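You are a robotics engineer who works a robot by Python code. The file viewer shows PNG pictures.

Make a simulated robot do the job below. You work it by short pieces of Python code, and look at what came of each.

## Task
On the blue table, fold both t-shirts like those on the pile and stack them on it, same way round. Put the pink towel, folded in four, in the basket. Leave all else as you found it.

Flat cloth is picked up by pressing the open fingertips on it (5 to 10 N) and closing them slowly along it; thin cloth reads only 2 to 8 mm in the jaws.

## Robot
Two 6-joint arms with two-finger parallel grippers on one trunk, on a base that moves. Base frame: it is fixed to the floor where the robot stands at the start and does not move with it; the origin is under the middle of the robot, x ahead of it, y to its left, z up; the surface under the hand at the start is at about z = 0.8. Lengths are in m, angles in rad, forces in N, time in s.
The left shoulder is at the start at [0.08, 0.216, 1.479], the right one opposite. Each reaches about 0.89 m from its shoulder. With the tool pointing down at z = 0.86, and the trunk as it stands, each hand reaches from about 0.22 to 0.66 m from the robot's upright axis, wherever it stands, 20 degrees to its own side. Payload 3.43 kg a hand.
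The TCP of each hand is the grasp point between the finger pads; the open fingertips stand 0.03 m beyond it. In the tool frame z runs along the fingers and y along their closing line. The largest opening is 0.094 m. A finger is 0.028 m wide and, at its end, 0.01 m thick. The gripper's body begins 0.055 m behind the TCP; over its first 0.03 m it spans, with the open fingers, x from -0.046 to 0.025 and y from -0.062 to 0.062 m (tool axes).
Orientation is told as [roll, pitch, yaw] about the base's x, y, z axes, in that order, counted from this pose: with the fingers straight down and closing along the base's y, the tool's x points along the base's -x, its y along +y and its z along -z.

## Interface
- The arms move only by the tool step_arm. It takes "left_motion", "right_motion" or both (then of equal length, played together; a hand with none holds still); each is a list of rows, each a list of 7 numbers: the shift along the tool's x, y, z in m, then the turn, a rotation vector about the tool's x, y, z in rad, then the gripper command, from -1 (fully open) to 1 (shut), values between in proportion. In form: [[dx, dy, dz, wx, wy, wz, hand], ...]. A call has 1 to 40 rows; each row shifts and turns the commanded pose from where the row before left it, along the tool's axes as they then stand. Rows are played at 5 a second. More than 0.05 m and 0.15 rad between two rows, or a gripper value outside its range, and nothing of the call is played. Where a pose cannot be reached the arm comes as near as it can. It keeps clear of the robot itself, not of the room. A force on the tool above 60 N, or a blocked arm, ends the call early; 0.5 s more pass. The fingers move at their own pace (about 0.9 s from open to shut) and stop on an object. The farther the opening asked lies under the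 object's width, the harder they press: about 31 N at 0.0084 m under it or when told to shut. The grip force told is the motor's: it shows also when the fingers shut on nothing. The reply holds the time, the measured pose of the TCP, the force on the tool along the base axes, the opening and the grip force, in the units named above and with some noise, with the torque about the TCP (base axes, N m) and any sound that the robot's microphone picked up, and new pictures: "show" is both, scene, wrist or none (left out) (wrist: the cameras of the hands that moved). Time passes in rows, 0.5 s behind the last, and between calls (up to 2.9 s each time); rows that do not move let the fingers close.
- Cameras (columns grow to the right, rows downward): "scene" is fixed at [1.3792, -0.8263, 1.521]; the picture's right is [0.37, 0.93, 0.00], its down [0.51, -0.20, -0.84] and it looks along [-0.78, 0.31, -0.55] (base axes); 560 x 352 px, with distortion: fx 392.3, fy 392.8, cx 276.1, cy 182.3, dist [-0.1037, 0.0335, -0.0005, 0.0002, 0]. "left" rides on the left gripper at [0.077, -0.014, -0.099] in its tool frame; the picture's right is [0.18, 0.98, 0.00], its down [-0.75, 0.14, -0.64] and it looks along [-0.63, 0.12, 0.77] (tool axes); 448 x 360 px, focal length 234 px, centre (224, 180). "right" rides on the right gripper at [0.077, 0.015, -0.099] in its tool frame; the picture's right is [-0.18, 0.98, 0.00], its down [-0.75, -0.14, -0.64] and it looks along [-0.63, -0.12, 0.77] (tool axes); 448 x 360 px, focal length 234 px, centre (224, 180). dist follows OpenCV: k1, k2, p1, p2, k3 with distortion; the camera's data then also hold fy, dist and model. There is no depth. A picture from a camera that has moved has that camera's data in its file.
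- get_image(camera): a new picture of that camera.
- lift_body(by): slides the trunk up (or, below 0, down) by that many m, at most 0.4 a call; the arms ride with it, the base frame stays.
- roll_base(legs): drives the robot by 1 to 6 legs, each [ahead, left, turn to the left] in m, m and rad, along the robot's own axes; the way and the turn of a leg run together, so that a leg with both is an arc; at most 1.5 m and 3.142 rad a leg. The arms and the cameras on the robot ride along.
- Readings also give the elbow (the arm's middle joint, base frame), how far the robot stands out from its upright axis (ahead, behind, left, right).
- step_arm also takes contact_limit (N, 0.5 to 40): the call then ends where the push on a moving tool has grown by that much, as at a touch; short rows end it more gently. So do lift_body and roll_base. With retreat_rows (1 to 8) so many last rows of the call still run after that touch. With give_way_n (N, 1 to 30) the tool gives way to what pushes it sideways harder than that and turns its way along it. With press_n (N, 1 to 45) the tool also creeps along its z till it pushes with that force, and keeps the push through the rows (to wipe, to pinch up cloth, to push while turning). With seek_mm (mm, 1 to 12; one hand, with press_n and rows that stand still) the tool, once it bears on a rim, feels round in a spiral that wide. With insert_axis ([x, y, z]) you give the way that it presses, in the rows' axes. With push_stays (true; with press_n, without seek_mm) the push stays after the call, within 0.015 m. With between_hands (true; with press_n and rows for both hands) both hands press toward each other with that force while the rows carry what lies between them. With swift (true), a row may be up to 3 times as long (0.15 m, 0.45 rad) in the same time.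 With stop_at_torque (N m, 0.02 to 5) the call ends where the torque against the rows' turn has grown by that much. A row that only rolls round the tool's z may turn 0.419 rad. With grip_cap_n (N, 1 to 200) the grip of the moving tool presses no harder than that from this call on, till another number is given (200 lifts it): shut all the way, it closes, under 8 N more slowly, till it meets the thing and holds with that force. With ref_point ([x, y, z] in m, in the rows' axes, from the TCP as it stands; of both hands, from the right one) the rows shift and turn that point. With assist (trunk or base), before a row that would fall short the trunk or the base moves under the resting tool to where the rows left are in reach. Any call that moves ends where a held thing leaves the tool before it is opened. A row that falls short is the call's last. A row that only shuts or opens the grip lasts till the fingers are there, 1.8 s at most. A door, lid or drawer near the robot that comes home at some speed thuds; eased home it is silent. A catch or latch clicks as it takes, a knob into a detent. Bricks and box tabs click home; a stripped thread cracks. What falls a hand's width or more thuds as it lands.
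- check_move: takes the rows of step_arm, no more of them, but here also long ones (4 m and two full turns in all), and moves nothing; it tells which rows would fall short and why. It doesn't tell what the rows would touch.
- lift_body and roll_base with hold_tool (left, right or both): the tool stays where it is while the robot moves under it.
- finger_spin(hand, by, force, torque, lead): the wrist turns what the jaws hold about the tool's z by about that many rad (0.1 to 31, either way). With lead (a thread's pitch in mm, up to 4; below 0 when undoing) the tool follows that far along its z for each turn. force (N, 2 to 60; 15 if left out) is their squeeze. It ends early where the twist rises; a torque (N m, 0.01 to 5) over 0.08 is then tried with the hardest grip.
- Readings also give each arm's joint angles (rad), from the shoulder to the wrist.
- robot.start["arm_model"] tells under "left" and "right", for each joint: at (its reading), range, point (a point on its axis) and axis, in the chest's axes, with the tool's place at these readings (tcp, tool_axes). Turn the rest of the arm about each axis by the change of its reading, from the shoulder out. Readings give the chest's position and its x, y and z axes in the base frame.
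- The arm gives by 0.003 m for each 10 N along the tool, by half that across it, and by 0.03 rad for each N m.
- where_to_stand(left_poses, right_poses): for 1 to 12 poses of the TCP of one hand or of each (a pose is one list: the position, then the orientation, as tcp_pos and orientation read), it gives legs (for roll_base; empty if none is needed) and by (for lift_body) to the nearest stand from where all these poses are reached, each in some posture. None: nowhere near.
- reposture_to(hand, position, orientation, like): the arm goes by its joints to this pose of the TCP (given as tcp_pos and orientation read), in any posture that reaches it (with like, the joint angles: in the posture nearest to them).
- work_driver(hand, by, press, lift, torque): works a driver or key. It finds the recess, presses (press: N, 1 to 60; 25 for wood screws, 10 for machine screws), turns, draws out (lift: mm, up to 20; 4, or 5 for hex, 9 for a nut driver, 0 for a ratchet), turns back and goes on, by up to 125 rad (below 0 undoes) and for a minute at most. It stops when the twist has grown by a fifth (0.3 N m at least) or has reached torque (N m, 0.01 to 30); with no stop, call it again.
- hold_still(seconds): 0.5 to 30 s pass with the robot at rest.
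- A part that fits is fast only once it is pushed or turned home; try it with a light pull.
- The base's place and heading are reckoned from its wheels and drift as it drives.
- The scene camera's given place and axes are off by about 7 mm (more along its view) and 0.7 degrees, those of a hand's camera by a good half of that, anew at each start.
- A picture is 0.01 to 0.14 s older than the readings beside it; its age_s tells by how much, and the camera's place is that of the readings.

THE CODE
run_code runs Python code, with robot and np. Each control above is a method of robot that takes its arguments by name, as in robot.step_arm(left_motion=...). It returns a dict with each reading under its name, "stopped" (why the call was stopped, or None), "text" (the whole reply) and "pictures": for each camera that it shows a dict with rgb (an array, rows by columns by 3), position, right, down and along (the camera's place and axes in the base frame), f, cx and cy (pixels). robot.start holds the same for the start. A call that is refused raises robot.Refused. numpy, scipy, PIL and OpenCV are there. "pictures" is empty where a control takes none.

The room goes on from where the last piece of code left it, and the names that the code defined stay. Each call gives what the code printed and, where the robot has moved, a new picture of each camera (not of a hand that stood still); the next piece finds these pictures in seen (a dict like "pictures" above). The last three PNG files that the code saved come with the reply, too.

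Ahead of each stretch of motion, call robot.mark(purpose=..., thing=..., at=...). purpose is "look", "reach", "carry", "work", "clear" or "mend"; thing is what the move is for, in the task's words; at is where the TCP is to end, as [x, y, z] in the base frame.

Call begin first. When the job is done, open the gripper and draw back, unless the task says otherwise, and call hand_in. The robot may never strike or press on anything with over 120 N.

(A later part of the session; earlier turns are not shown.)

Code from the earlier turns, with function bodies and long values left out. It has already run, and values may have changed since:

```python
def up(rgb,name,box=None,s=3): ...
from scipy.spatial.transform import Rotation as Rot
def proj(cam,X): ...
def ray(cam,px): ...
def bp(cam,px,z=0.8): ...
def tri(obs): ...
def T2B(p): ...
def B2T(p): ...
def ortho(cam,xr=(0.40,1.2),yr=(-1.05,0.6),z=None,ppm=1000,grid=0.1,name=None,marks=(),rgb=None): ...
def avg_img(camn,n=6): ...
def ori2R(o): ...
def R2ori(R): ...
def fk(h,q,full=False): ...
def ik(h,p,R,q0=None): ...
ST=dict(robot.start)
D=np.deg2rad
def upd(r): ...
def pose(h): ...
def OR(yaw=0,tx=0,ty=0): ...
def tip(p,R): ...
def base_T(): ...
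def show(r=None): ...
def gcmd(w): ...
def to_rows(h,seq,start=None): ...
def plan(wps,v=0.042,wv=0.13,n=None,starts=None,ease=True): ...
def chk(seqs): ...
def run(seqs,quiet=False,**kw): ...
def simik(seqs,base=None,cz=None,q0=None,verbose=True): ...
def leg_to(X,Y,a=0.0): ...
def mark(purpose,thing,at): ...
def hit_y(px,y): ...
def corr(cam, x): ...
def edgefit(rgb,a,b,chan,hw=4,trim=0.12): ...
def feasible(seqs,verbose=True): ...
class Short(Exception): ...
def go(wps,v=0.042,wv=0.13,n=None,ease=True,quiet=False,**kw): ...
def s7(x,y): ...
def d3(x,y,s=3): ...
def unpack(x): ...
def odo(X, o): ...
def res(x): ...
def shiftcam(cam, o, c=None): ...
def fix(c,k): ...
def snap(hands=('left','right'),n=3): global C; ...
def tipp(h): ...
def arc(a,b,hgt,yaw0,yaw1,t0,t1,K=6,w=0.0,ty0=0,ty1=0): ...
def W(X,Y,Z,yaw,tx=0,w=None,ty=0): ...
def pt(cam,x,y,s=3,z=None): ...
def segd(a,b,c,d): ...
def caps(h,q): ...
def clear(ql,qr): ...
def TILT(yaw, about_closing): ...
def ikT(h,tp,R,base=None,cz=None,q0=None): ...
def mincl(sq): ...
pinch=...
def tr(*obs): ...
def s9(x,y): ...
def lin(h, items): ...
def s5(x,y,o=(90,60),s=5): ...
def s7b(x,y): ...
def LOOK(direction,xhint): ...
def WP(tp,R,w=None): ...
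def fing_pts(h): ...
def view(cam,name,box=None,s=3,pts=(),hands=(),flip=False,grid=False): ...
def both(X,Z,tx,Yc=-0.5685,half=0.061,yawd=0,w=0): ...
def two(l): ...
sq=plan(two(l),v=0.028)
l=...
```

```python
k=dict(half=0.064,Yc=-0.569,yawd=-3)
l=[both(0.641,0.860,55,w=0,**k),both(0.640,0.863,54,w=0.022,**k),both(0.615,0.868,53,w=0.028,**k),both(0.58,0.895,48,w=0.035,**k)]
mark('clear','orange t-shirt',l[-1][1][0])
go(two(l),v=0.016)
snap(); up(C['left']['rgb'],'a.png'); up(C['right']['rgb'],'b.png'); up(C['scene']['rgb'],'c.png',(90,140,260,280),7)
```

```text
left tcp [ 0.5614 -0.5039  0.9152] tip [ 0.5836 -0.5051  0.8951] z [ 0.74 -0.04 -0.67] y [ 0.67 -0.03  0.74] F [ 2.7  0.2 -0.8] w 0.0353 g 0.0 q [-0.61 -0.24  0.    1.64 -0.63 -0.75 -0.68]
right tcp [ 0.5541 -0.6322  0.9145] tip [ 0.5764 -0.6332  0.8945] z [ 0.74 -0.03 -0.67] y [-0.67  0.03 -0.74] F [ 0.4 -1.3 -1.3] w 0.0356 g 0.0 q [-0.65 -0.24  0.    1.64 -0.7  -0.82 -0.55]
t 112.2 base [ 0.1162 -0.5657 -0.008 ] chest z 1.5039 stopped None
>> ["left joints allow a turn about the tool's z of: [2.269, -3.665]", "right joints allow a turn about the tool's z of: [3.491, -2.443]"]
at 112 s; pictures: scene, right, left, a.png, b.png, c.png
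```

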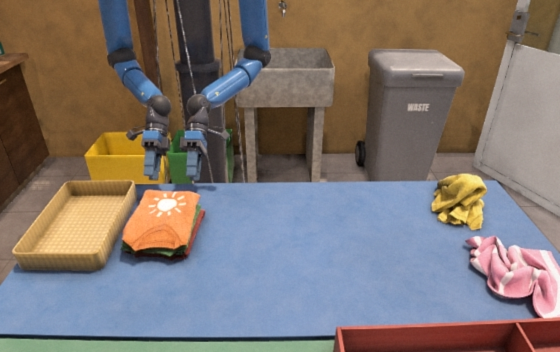

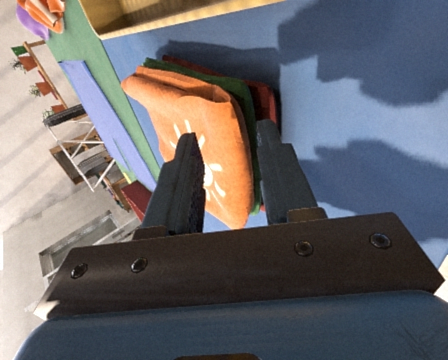

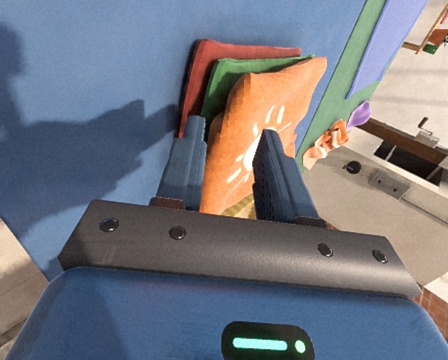

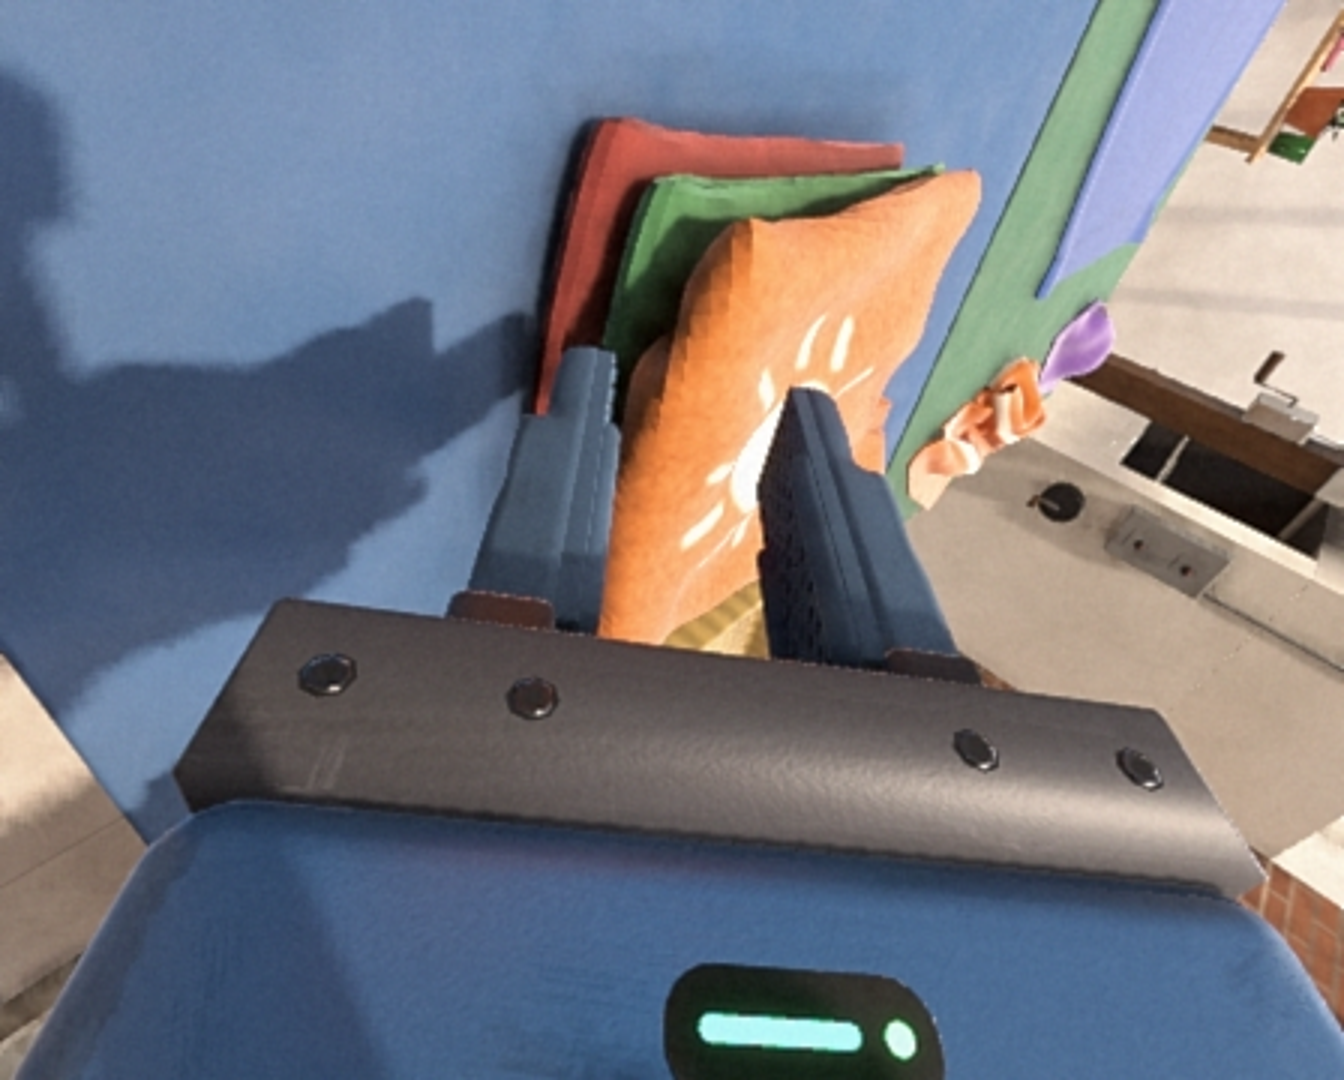

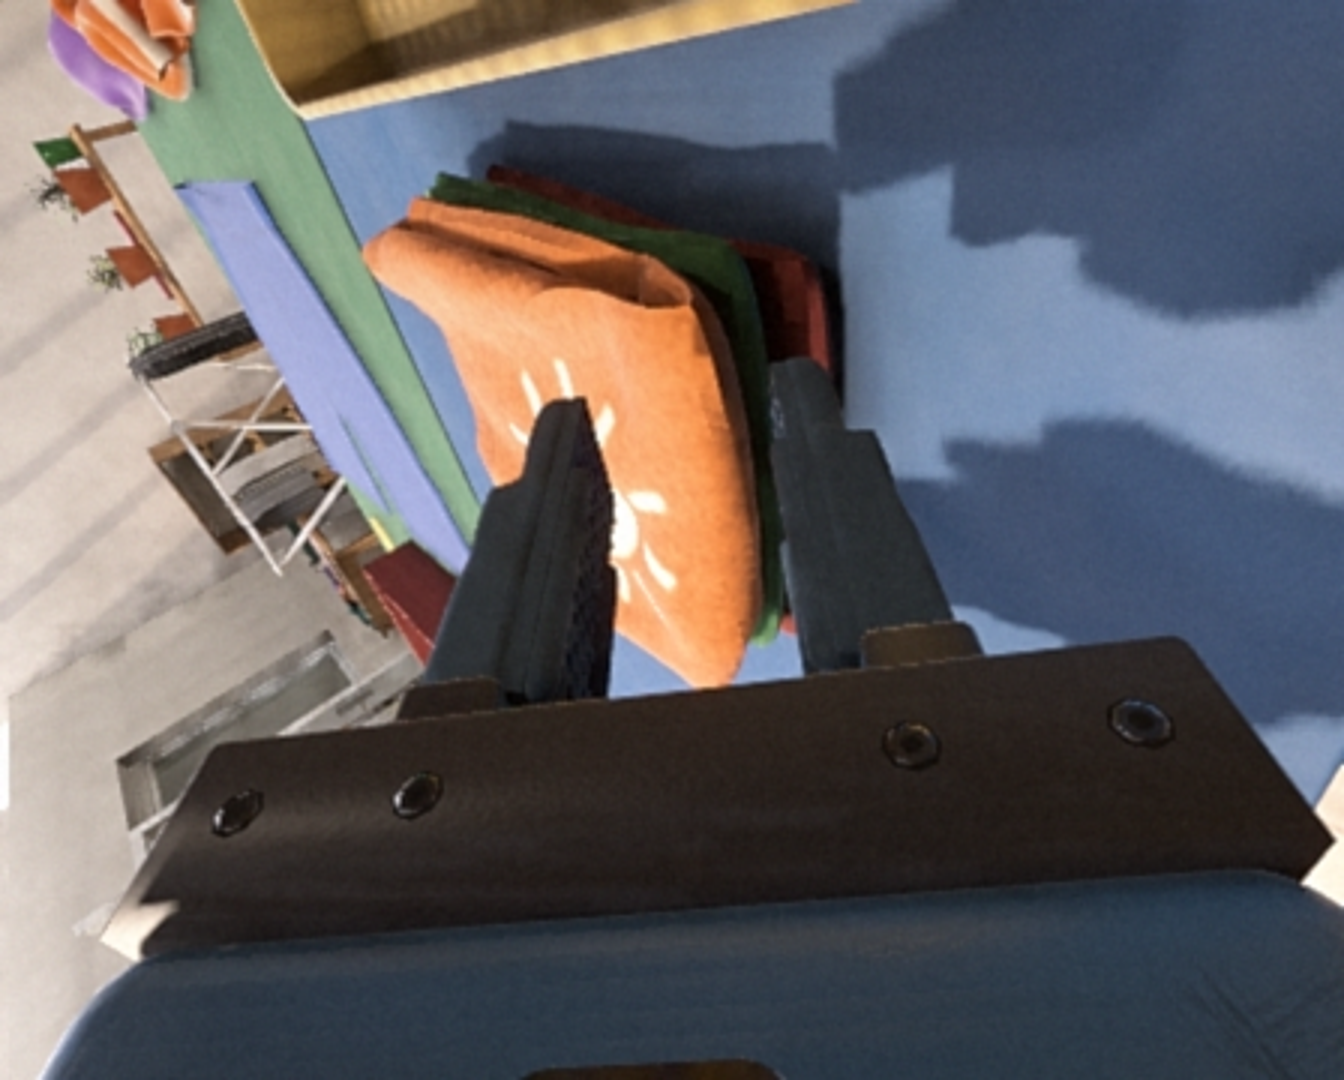

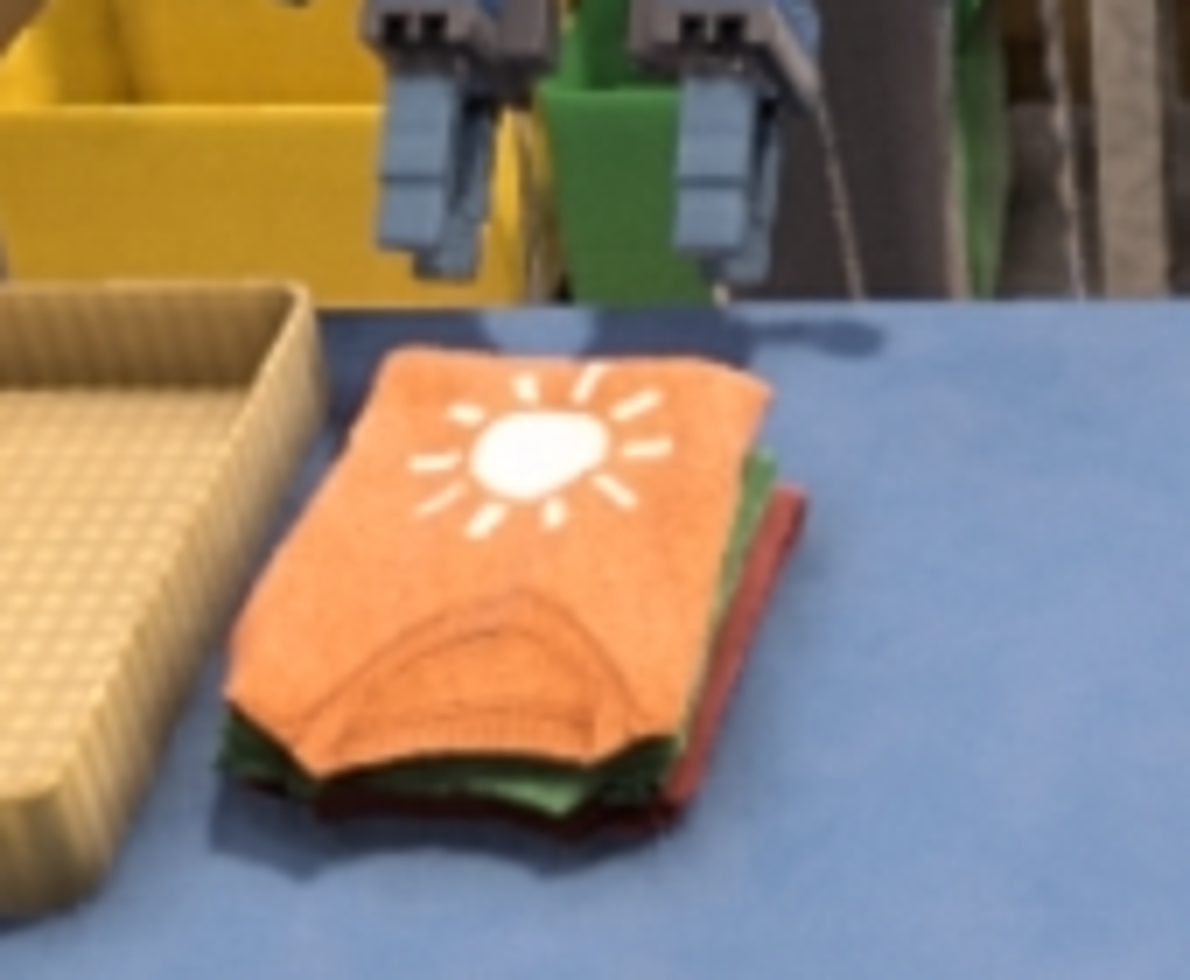

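```python
R=LOOK([0.55,-0.50,-0.67],[-0.3,0.5,-0.6])
wl=[WP([0.615,-0.425,0.875],R,0.094)]
wr=[W(0.56,-0.66,0.94,80,35,0.06)]
sq=plan({'left':wl,'right':wr}); simik(sq); print(mincl(sq))
mark('look','orange t-shirt on the pile',wl[-1][0])
if feasible(sq):
    run(sq); snap(); view('left','a.png',flip=True)
```

```text
left n 10 maxerr 0.0000 at 8 maxdq [0.09 0.03 0.05 0.2  0.06 0.13] qmin [-0.55 -0.25  1.47 -0.53 -0.92 -1.46] qmax [ 0.16 -0.13  1.66  0.81 -0.66 -0.74]
right n 10 maxerr 0.0000 at 9 maxdq [0.02 0.01 0.04 0.06 0.04 0.05] qmin [-0.65 -0.26  1.65 -0.67 -1.11 -0.85] qmax [-0.49 -0.23  1.91 -0.3  -0.84 -0.56]
(np.float64(0.04755874203955869), 'body', 'body', 0)
left tcp [ 0.5988 -0.4101  0.8957] tip [ 0.6153 -0.4252  0.8757] z [ 0.55 -0.5  -0.67] y [0.76 0.63 0.15] F [ 2.4 -2.2 -3.6] w 0.0941 g 0.2 q [ 0.14 -0.13  0.    1.48  0.81 -0.91 -1.46]
right tcp [ 0.5426 -0.6598  0.9656] tip [ 0.5598 -0.6597  0.941 ] z [ 0.57  0.   -0.82] y [-0.81  0.17 -0.56] F [ 0.  -0.6 -0.4] w 0.0597 g 0.0 q [-0.48 -0.27  0.    1.92 -0.29 -1.11 -0.87]
t 114.8 base [ 0.1162 -0.5656 -0.008 ] chest z 1.504 stopped None
>> ["left joints allow a turn about the tool's z of: [1.571, -4.363]", "right joints allow a turn about the tool's z of: [3.84, -2.094]"]
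at 115 s; pictures: scene, right, left, a.png
```

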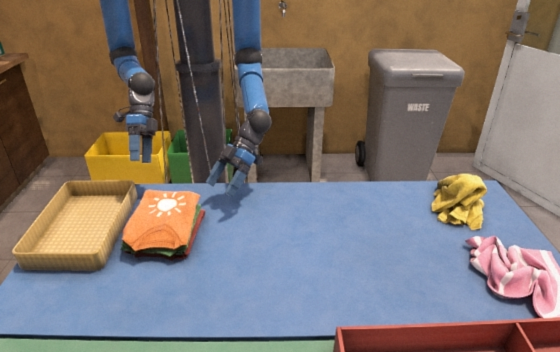

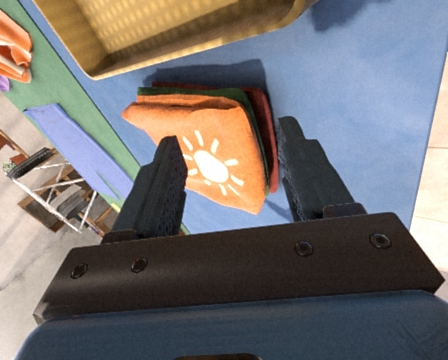

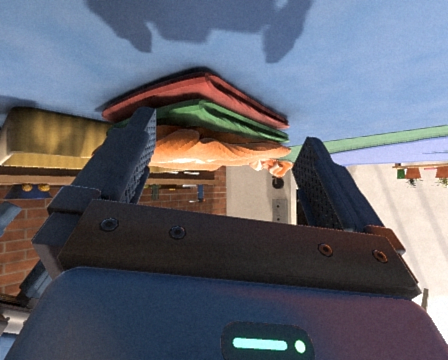

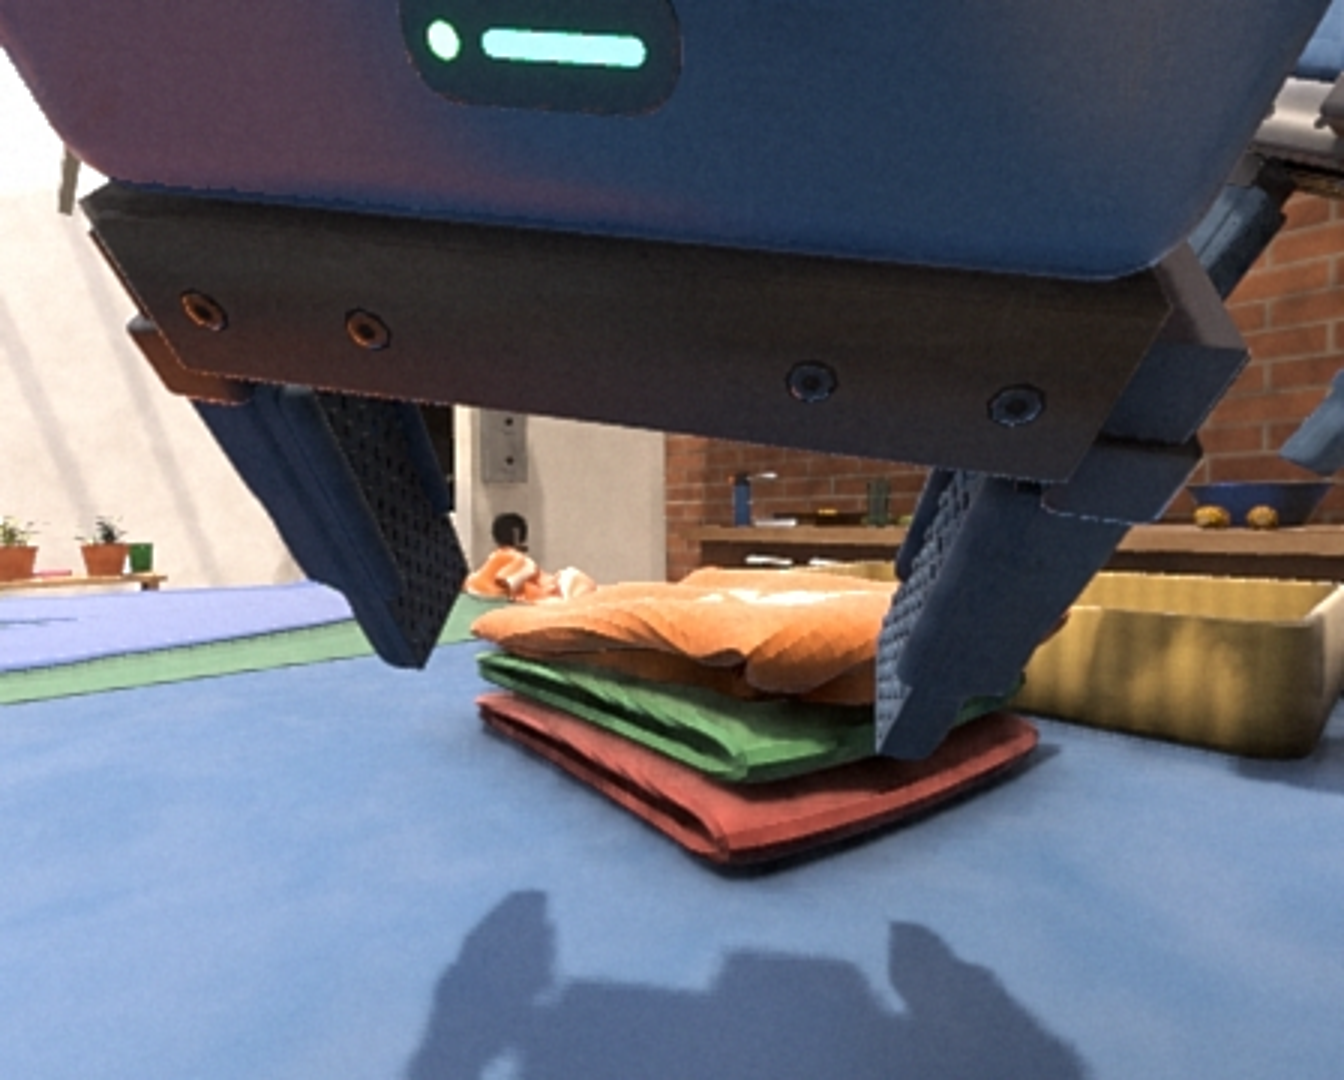

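```python
mark('reach','yellow t-shirt',[0.55,0.29,1.02])
go({'left':[W(0.565,-0.34,0.95,-25,20,0.094,ty=-10),W(0.53,-0.256,0.985,0,3,0.094)]},quiet=True)
r=upd(robot.roll_base(legs=[leg_to(0.14,-0.02)])); show(r)
snap(); up(C['left']['rgb'],'a.png'); up(C['right']['rgb'],'b.png'); view('scene','c.png',(400,110,520,245),8,hands=('left',))
```

```text
left tcp [0.5465 0.2928 1.0164] tip [0.5481 0.2929 0.9864] z [ 0.05  0.01 -1.  ] y [-0.01  1.    0.  ] F [ 0.8  0.1 -3.1] w 0.0941 g 0.0 q [ 0.28 -0.04  0.    1.98  0.01 -1.89 -0.27]
right tcp [ 0.5659 -0.111   0.9651] tip [ 0.583  -0.1106  0.9405] z [ 0.57  0.01 -0.82] y [-0.81  0.16 -0.56] F [ 0.6 -0.7 -0.2] w 0.0597 g 0.0 q [-0.48 -0.27  0.    1.92 -0.29 -1.11 -0.87]
t 121.2 base [ 0.1376 -0.0173  0.001 ] chest z 1.504 stopped None
at 121 s; pictures: scene, right, left, a.png, b.png, c.png
```

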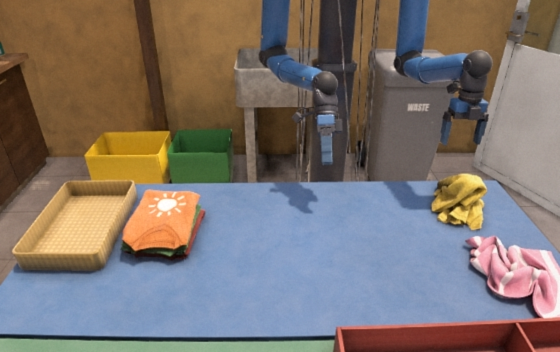

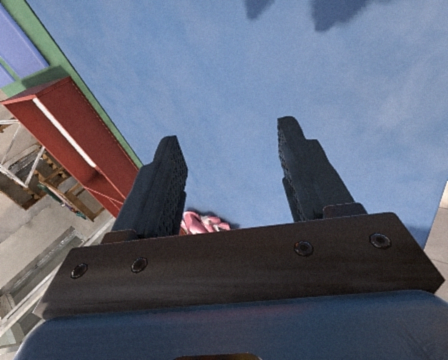

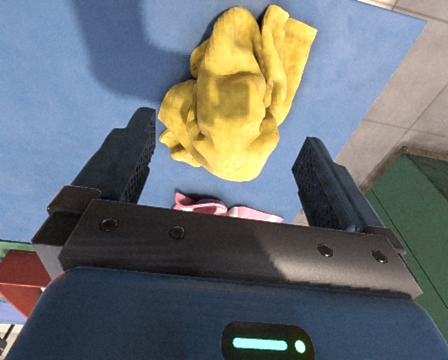

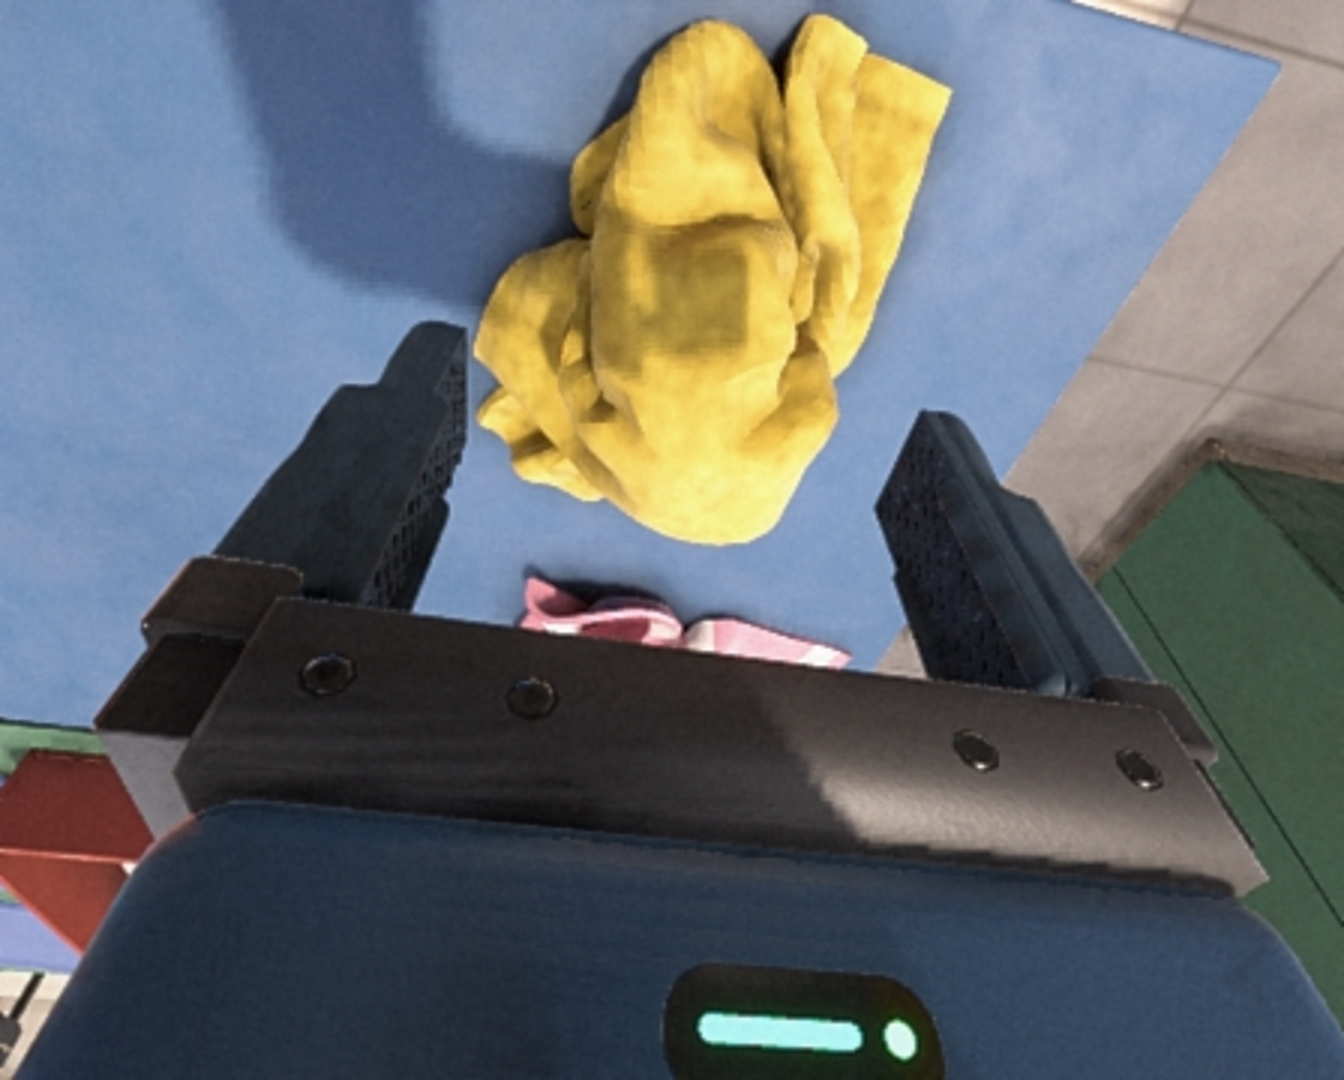

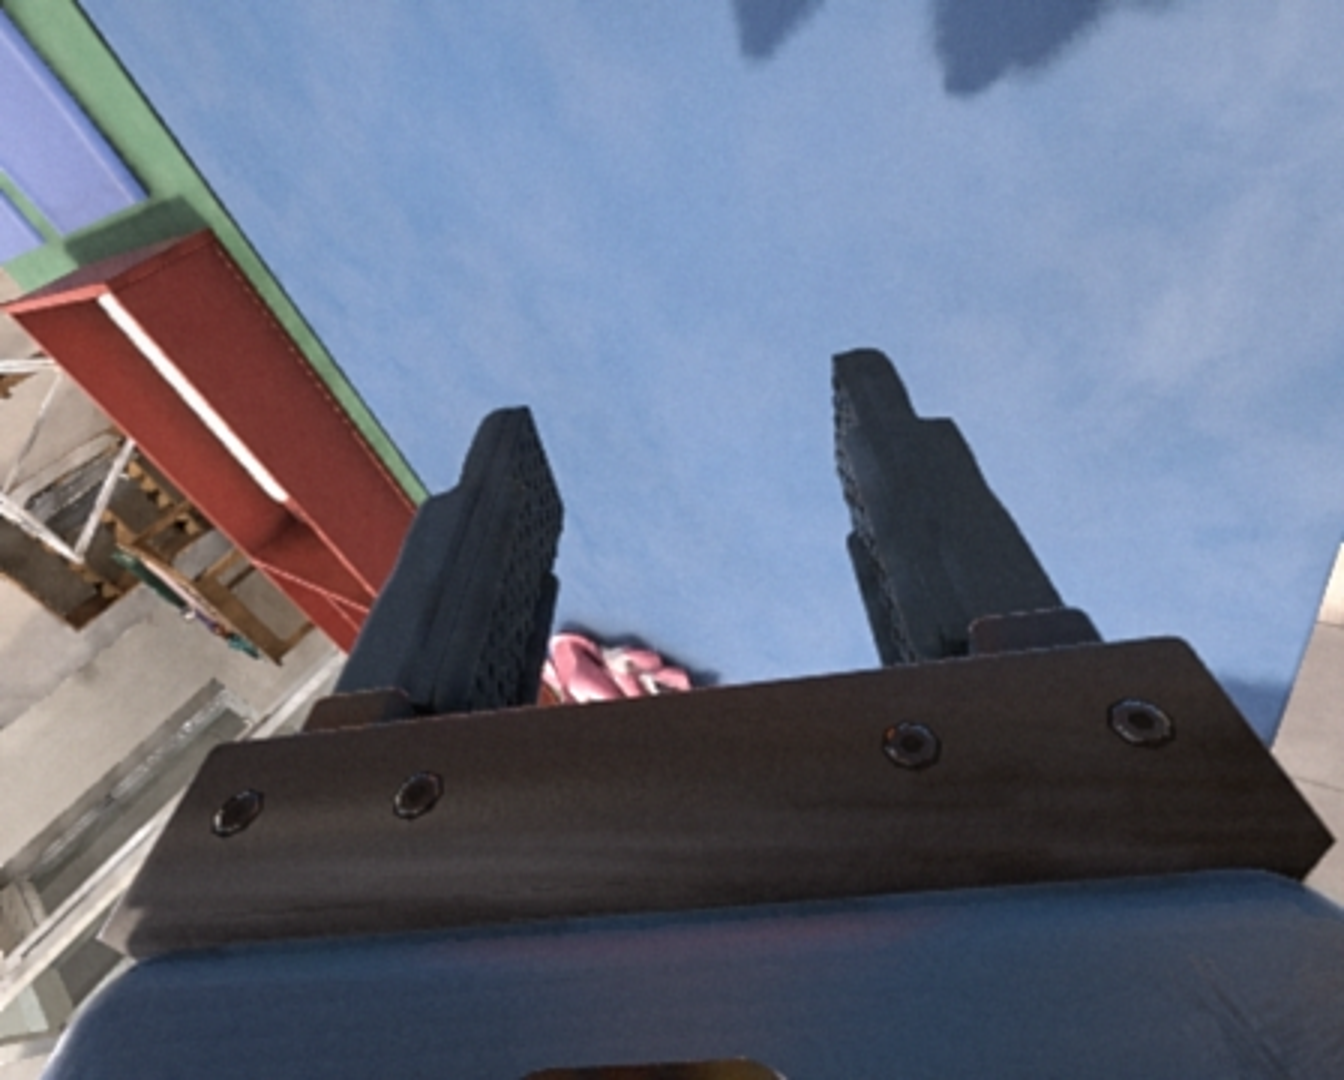

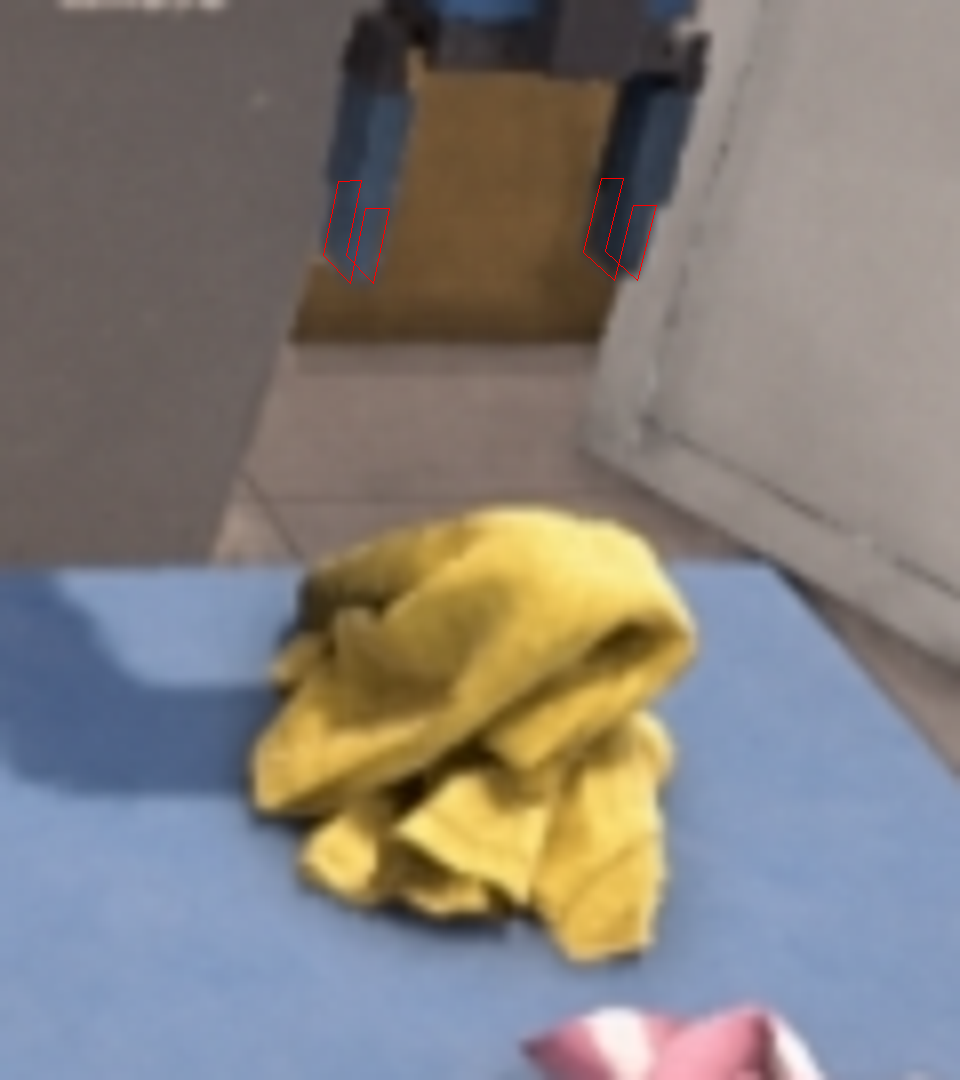

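```python
C['left']=fix(avg_img('left',8),'left')
ortho(C['left'],name='a.png',xr=(0.46,0.64),yr=(0.26,0.44),ppm=5500,grid=0.02,z=0.803)
print(pt('left',951,92), pt('left',1281,63,z=0.80))
```

```text
[0.50310044 0.38812475 0.803     ] [0.47004068 0.50497933 0.8       ]
at 121 s; pictures: a.png
```

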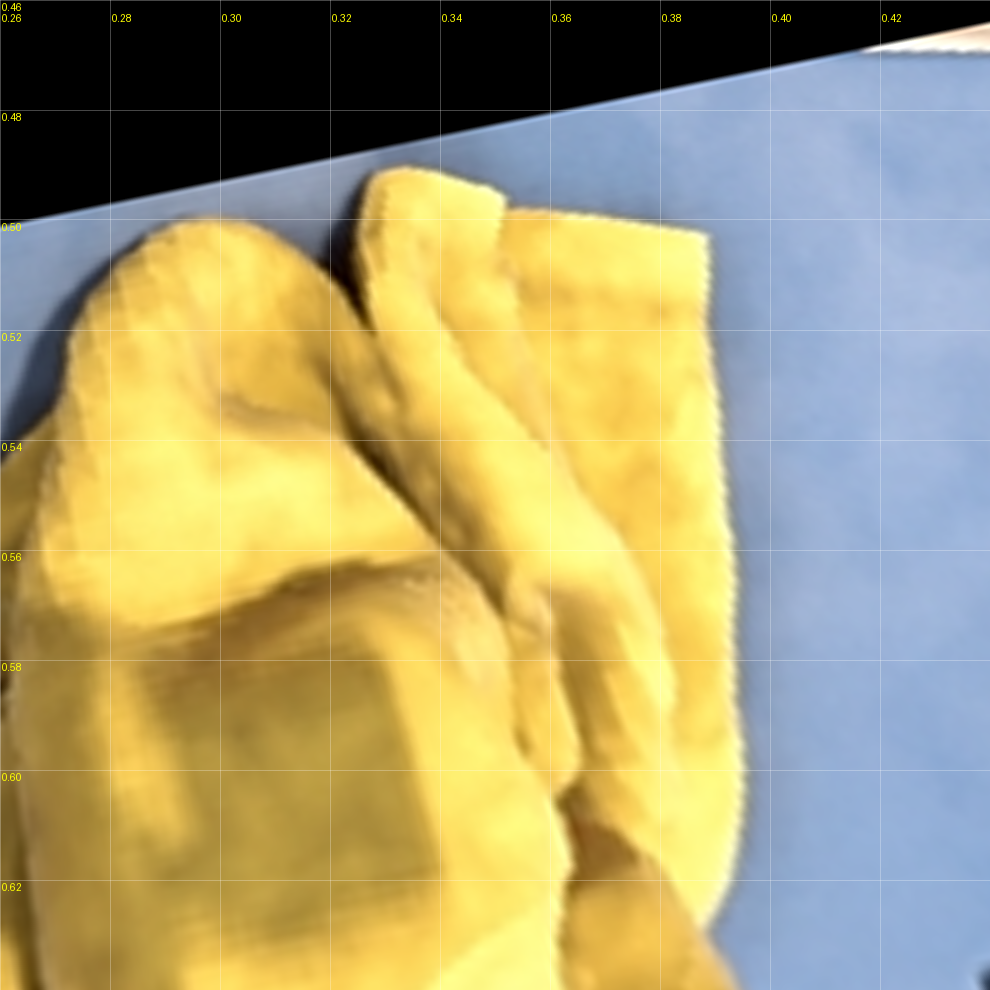

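```python
wl=[W(0.528,0.36,0.92,-60,0,0.05),W(0.525,0.375,0.85,-92,0,0.036),W(0.525,0.375,0.808,-94,0,0.036)]
mark('reach','yellow t-shirt hem corner',wl[-1][0])
go({'left':wl},v=0.035,quiet=True)
pinch({'left':[0.014,-0.001,0]},nstill=4)
snap(('left',)); up(C['left']['rgb'],'a.png')
```

```text
left tcp [0.5389 0.3752 0.8331] tip [0.5388 0.3751 0.8031] z [-0. -0. -1.] y [ 1.   -0.07 -0.  ] F [-1.1  1.3  8.8] w 0.0043 g 8.0 q [ 0.5   0.08  0.    1.26  0.   -1.35 -2.15]
right tcp [ 0.5652 -0.1103  0.9655] tip [ 0.5824 -0.11    0.9409] z [ 0.57  0.01 -0.82] y [-0.81  0.16 -0.57] F [0.7 0.3 0.1] w 0.0597 g 0.0 q [-0.48 -0.27  0.    1.92 -0.29 -1.11 -0.87]
t 127.9 base [ 0.1377 -0.0172  0.001 ] chest z 1.504 stopped None
>> ["left joints allow a turn about the tool's z of: [0.873, -5.061]"]
at 128 s; pictures: scene, left, a.png
```

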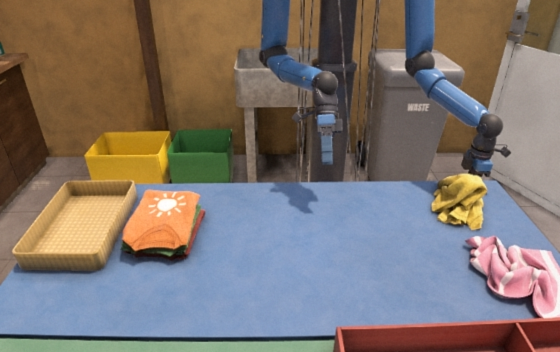

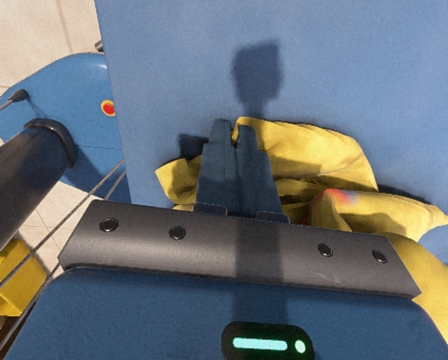

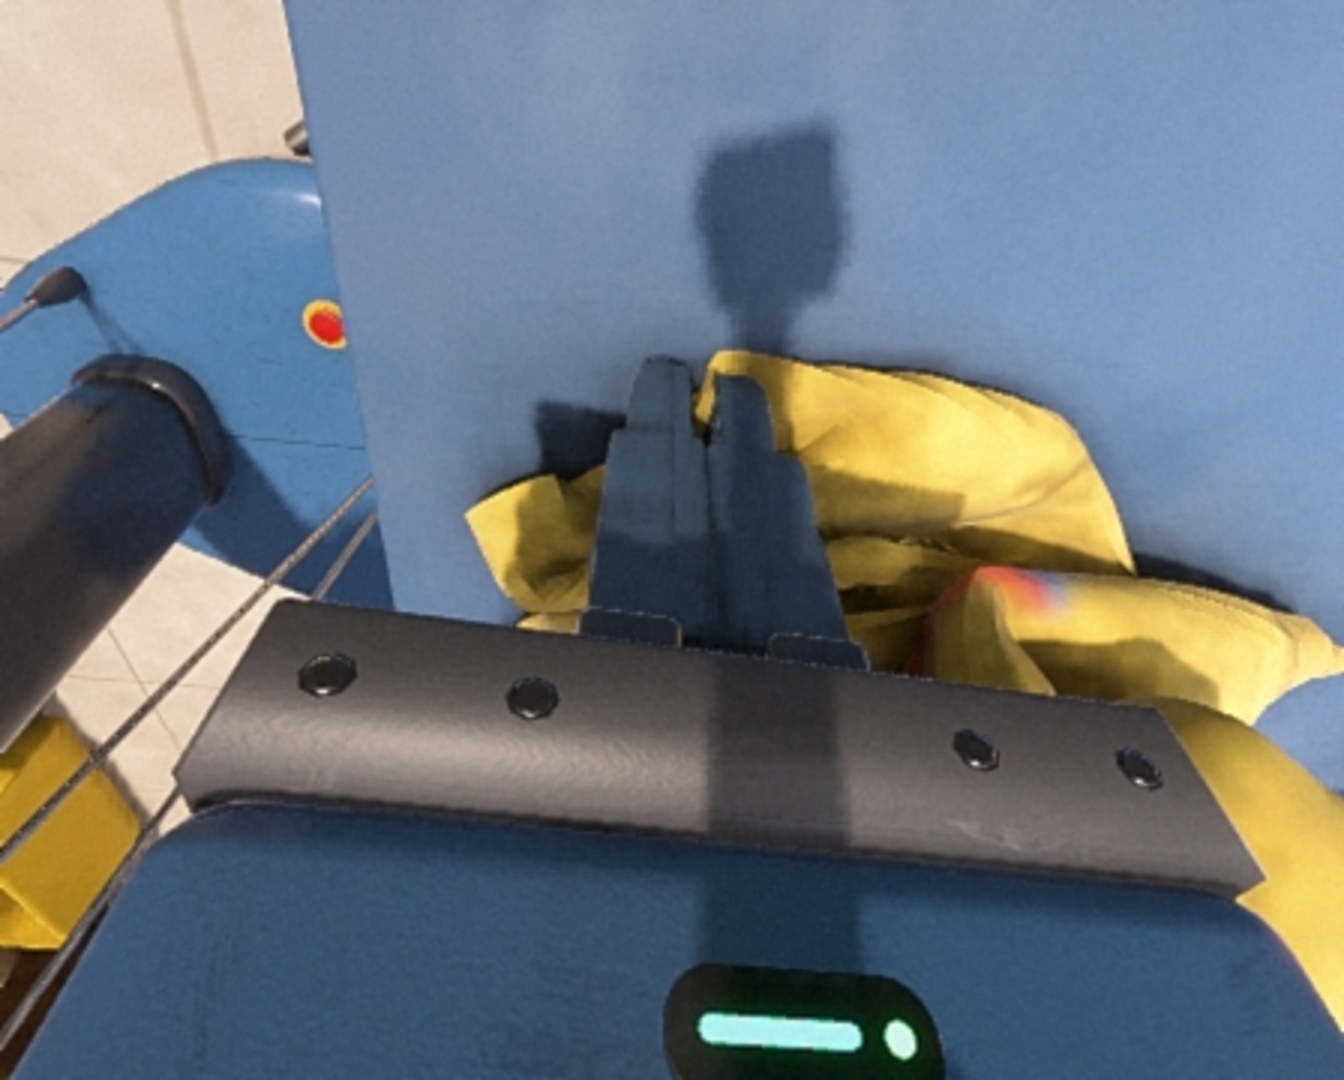

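```python
import inspect
print(tipp('left'),tipp('right'),base_T())
```

```text
[0.53878079 0.3750662  0.80310043] [ 0.58237456 -0.11002321  0.94093372] (np.float64(0.137695574478267), np.float64(-0.017156595498525364), np.float64(0.0010191429188092238))
at 128 s; pictures: none, as the robot has not moved
```

```python
snap()
view('scene','s.png',s=2.5)
view('left','l.png',s=2.5)
ortho(C['scene'],name='o.png',xr=(0.42,1.12),yr=(-0.3,0.55),ppm=1200)
print(ST.keys())
for k in ST: 
    if 'left' in k and 'picture' not in k: print(k,ST[k])
```

```text
dict_keys(['stopped', 'text', 't', 'left_tcp_pos', 'left_orientation', 'left_force', 'left_moment', 'left_gripper_width', 'left_grasp_force', 'left_joint angles', 'left_elbow', 'right_tcp_pos', 'right_orientation', 'right_force', 'right_moment', 'right_gripper_width', 'right_grasp_force', 'right_joint angles', 'right_elbow', 'trunk travel left (down, up)', 'robot x, y, heading', 'stands out', 'chest position', 'chest axes', 'pictures', 'arm_model', 'left hand out of reach, approached as far as the arm can', "left joints allow a turn about the tool's z of", "right joints allow a turn about the tool's z of", 'taken', 'left_mean force', 'right_mean force'])
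left_tcp_pos [0.6409, 0.1428, 0.8331]
left_orientation [-0.002, -0.005, -2.033]
left_force [-0.5, 1.6, 8.8]
left_moment [-0.25, 0.27, -0.04]
left_gripper_width 0.0043
left_grasp_force 8.0
left_joint angles [0.499, 0.082, 0.0, 1.258, 0.005, -1.346, -2.15]
left_elbow [0.344, 0.109, 1.146]
trunk travel left (down, up) [-0.836, 0.004]
left hand out of reach, approached as far as the arm can row 2 (row 2: joint 5 at its end (1 is at the shoulder); short by 0.008 m and 0.035 rad)
left joints allow a turn about the tool's z of [0.873, -5.061]
left_mean force [2.42, -1.32, -0.16]
at 128 s; pictures: s.png, l.png, o.png
```

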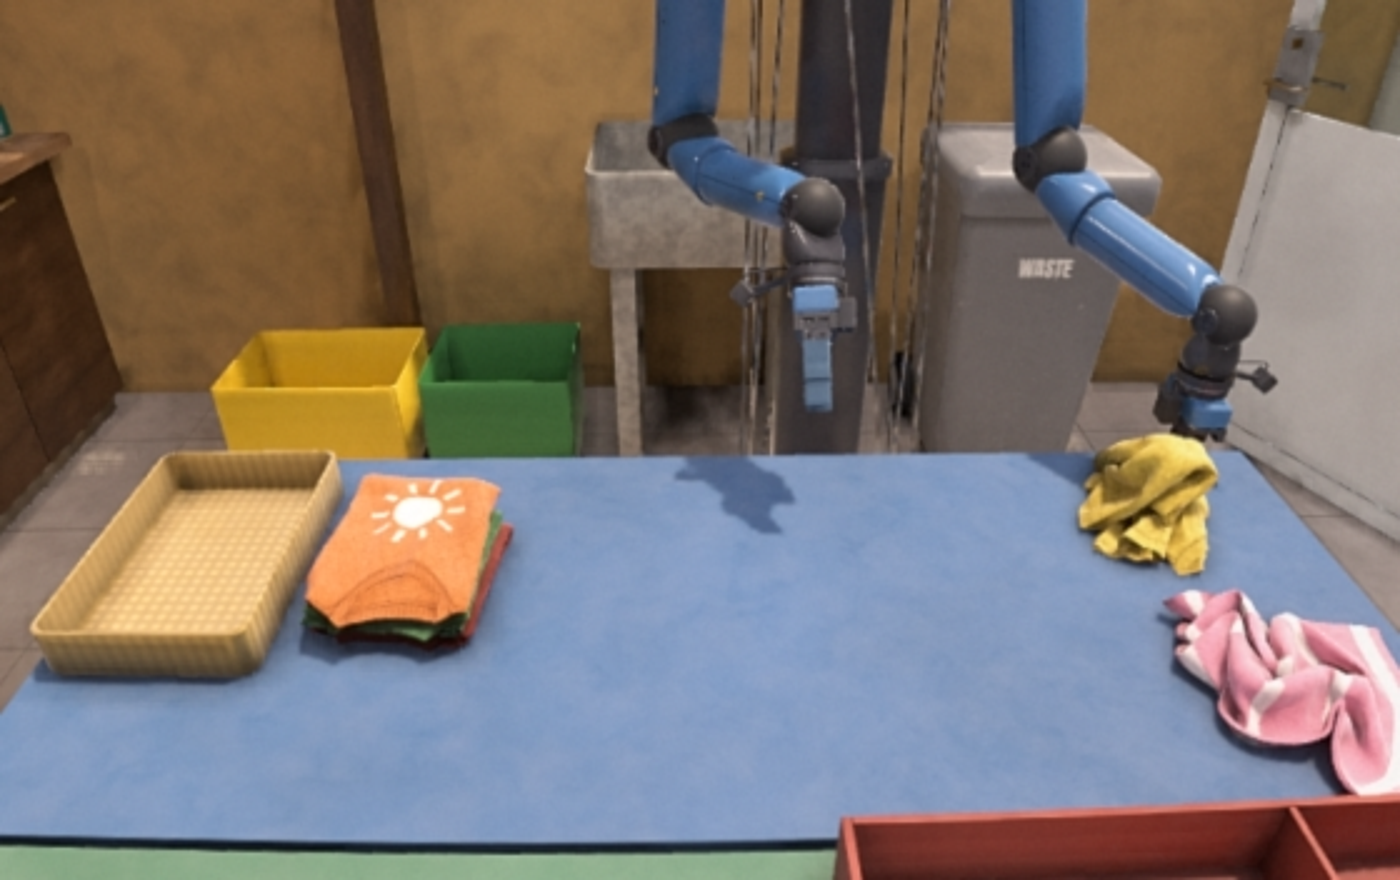

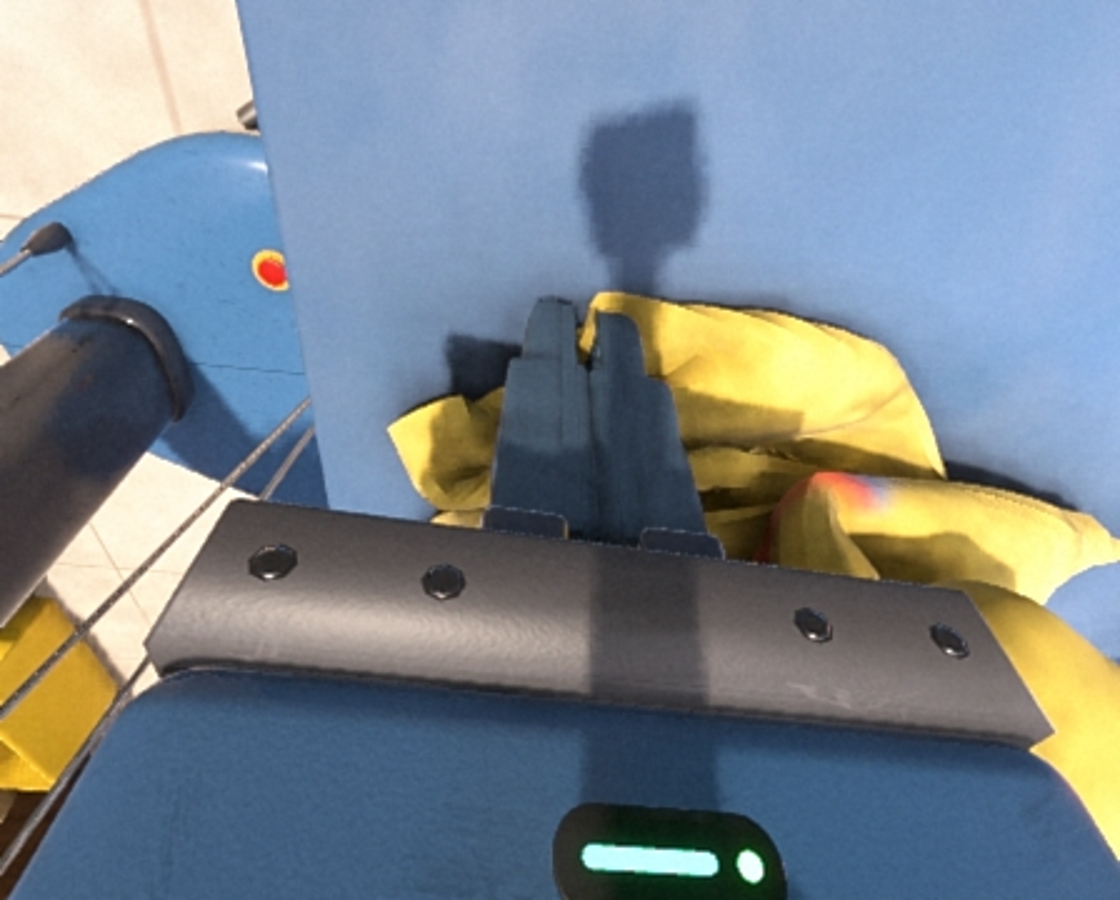

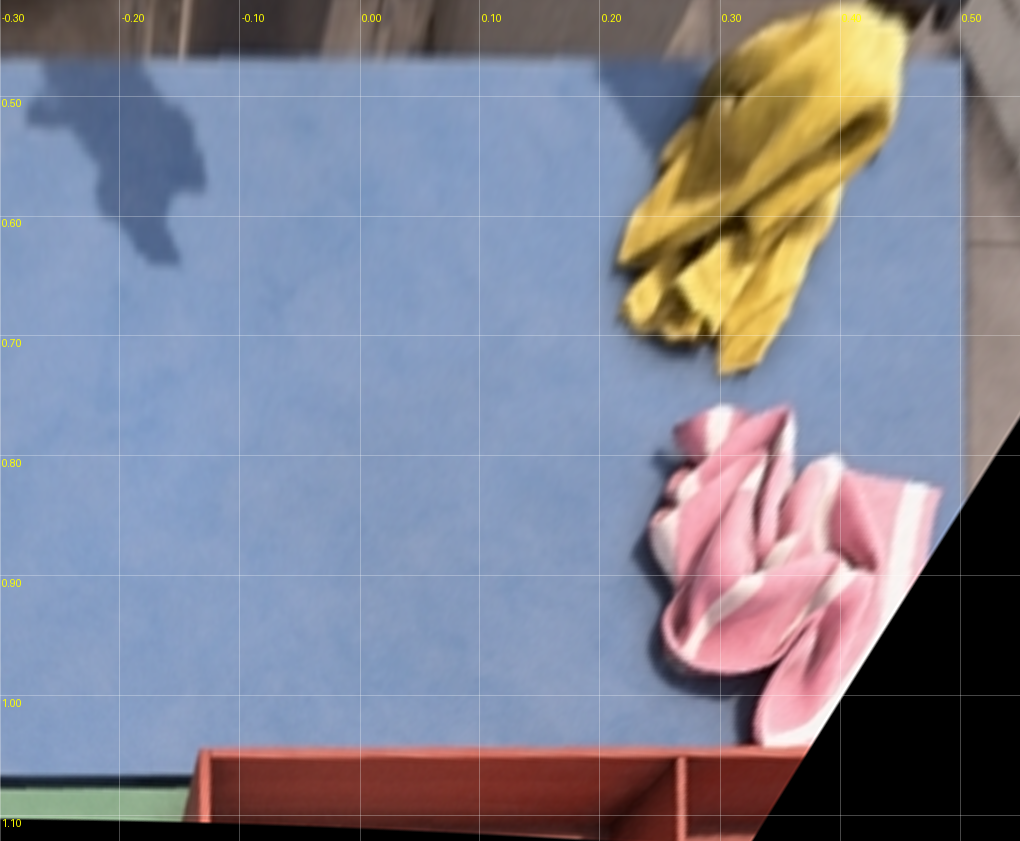

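```python
wl=[W(0.538,0.365,0.88,-94,3,0),W(0.56,0.29,1.00,-94,22,0),W(0.64,0.17,1.18,-92,48,0),W(0.74,0.10,1.39,-90,72,0)]
sq=plan({'left':wl},0.04,0.13)
print(len(sq['left']),feasible(sq)); simik(sq); print(mincl(sq))
print(robot.start['arm_model']['left'].keys() if isinstance(robot.start['arm_model']['left'],dict) else '')
print(robot.start['arm_model']['left'])
print(ST['stands out'])
```

```text
19 True
left n 19 maxerr 0.0000 at 15 maxdq [0.09 0.08 0.17 0.05 0.1  0.09] qmin [-0.32 -0.24  1.37 -0.3  -1.59 -2.15] qmax [ 0.51  0.37  2.48  0.13 -1.41 -1.45]
(np.float64(0.1732411976466603), 'fore', 'fore2', 18)
dict_keys(['at', 'range', 'point', 'axis', 'slides', 'tcp', 'tool_axes'])
{'at': [-0.26686, 0.46443, 0.0, 1.51337, 0.00017, -1.97693, 0.26686], 'range': [[-1.8675, 1.8675], [-1.15192, 2.16421], [0.0, 0.0], [0.03491, 2.56563], [-2.86234, 2.86234], [-2.00713, 2.00713], [-3.00197, 3.00197]], 'point': [[0.0797, 0.2157, 0.1021], [0.0797, 0.2157, 0.0002], [0.1267, 0.2028, -0.097], [0.2683, 0.1641, -0.3072], [0.3724, 0.1357, -0.301], [0.5637, 0.0833, -0.2155], [0.5637, 0.0833, -0.2855]], 'axis': [[-0.0002, 0.0, 1.0], [-0.2638, -0.9646, 0.0], [0.0, 0.0, 0.0], [-0.2638, -0.9646, 0.0], [-0.8858, 0.2422, -0.3959], [-0.2638, -0.9646, 0.0001], [-0.0008, 0.0004, 1.0]], 'slides': [False, False, False, False, False, False, False], 'tcp': [0.5638, 0.0833, -0.4205], 'tool_axes': [[-1.0, 0.0002, -0.0008], [0.0002, 1.0, -0.0004], [0.0008, -0.0004, -1.0]]}
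[0.48, 0.37, 0.5, 0.36]
at 128 s; pictures: scene
```

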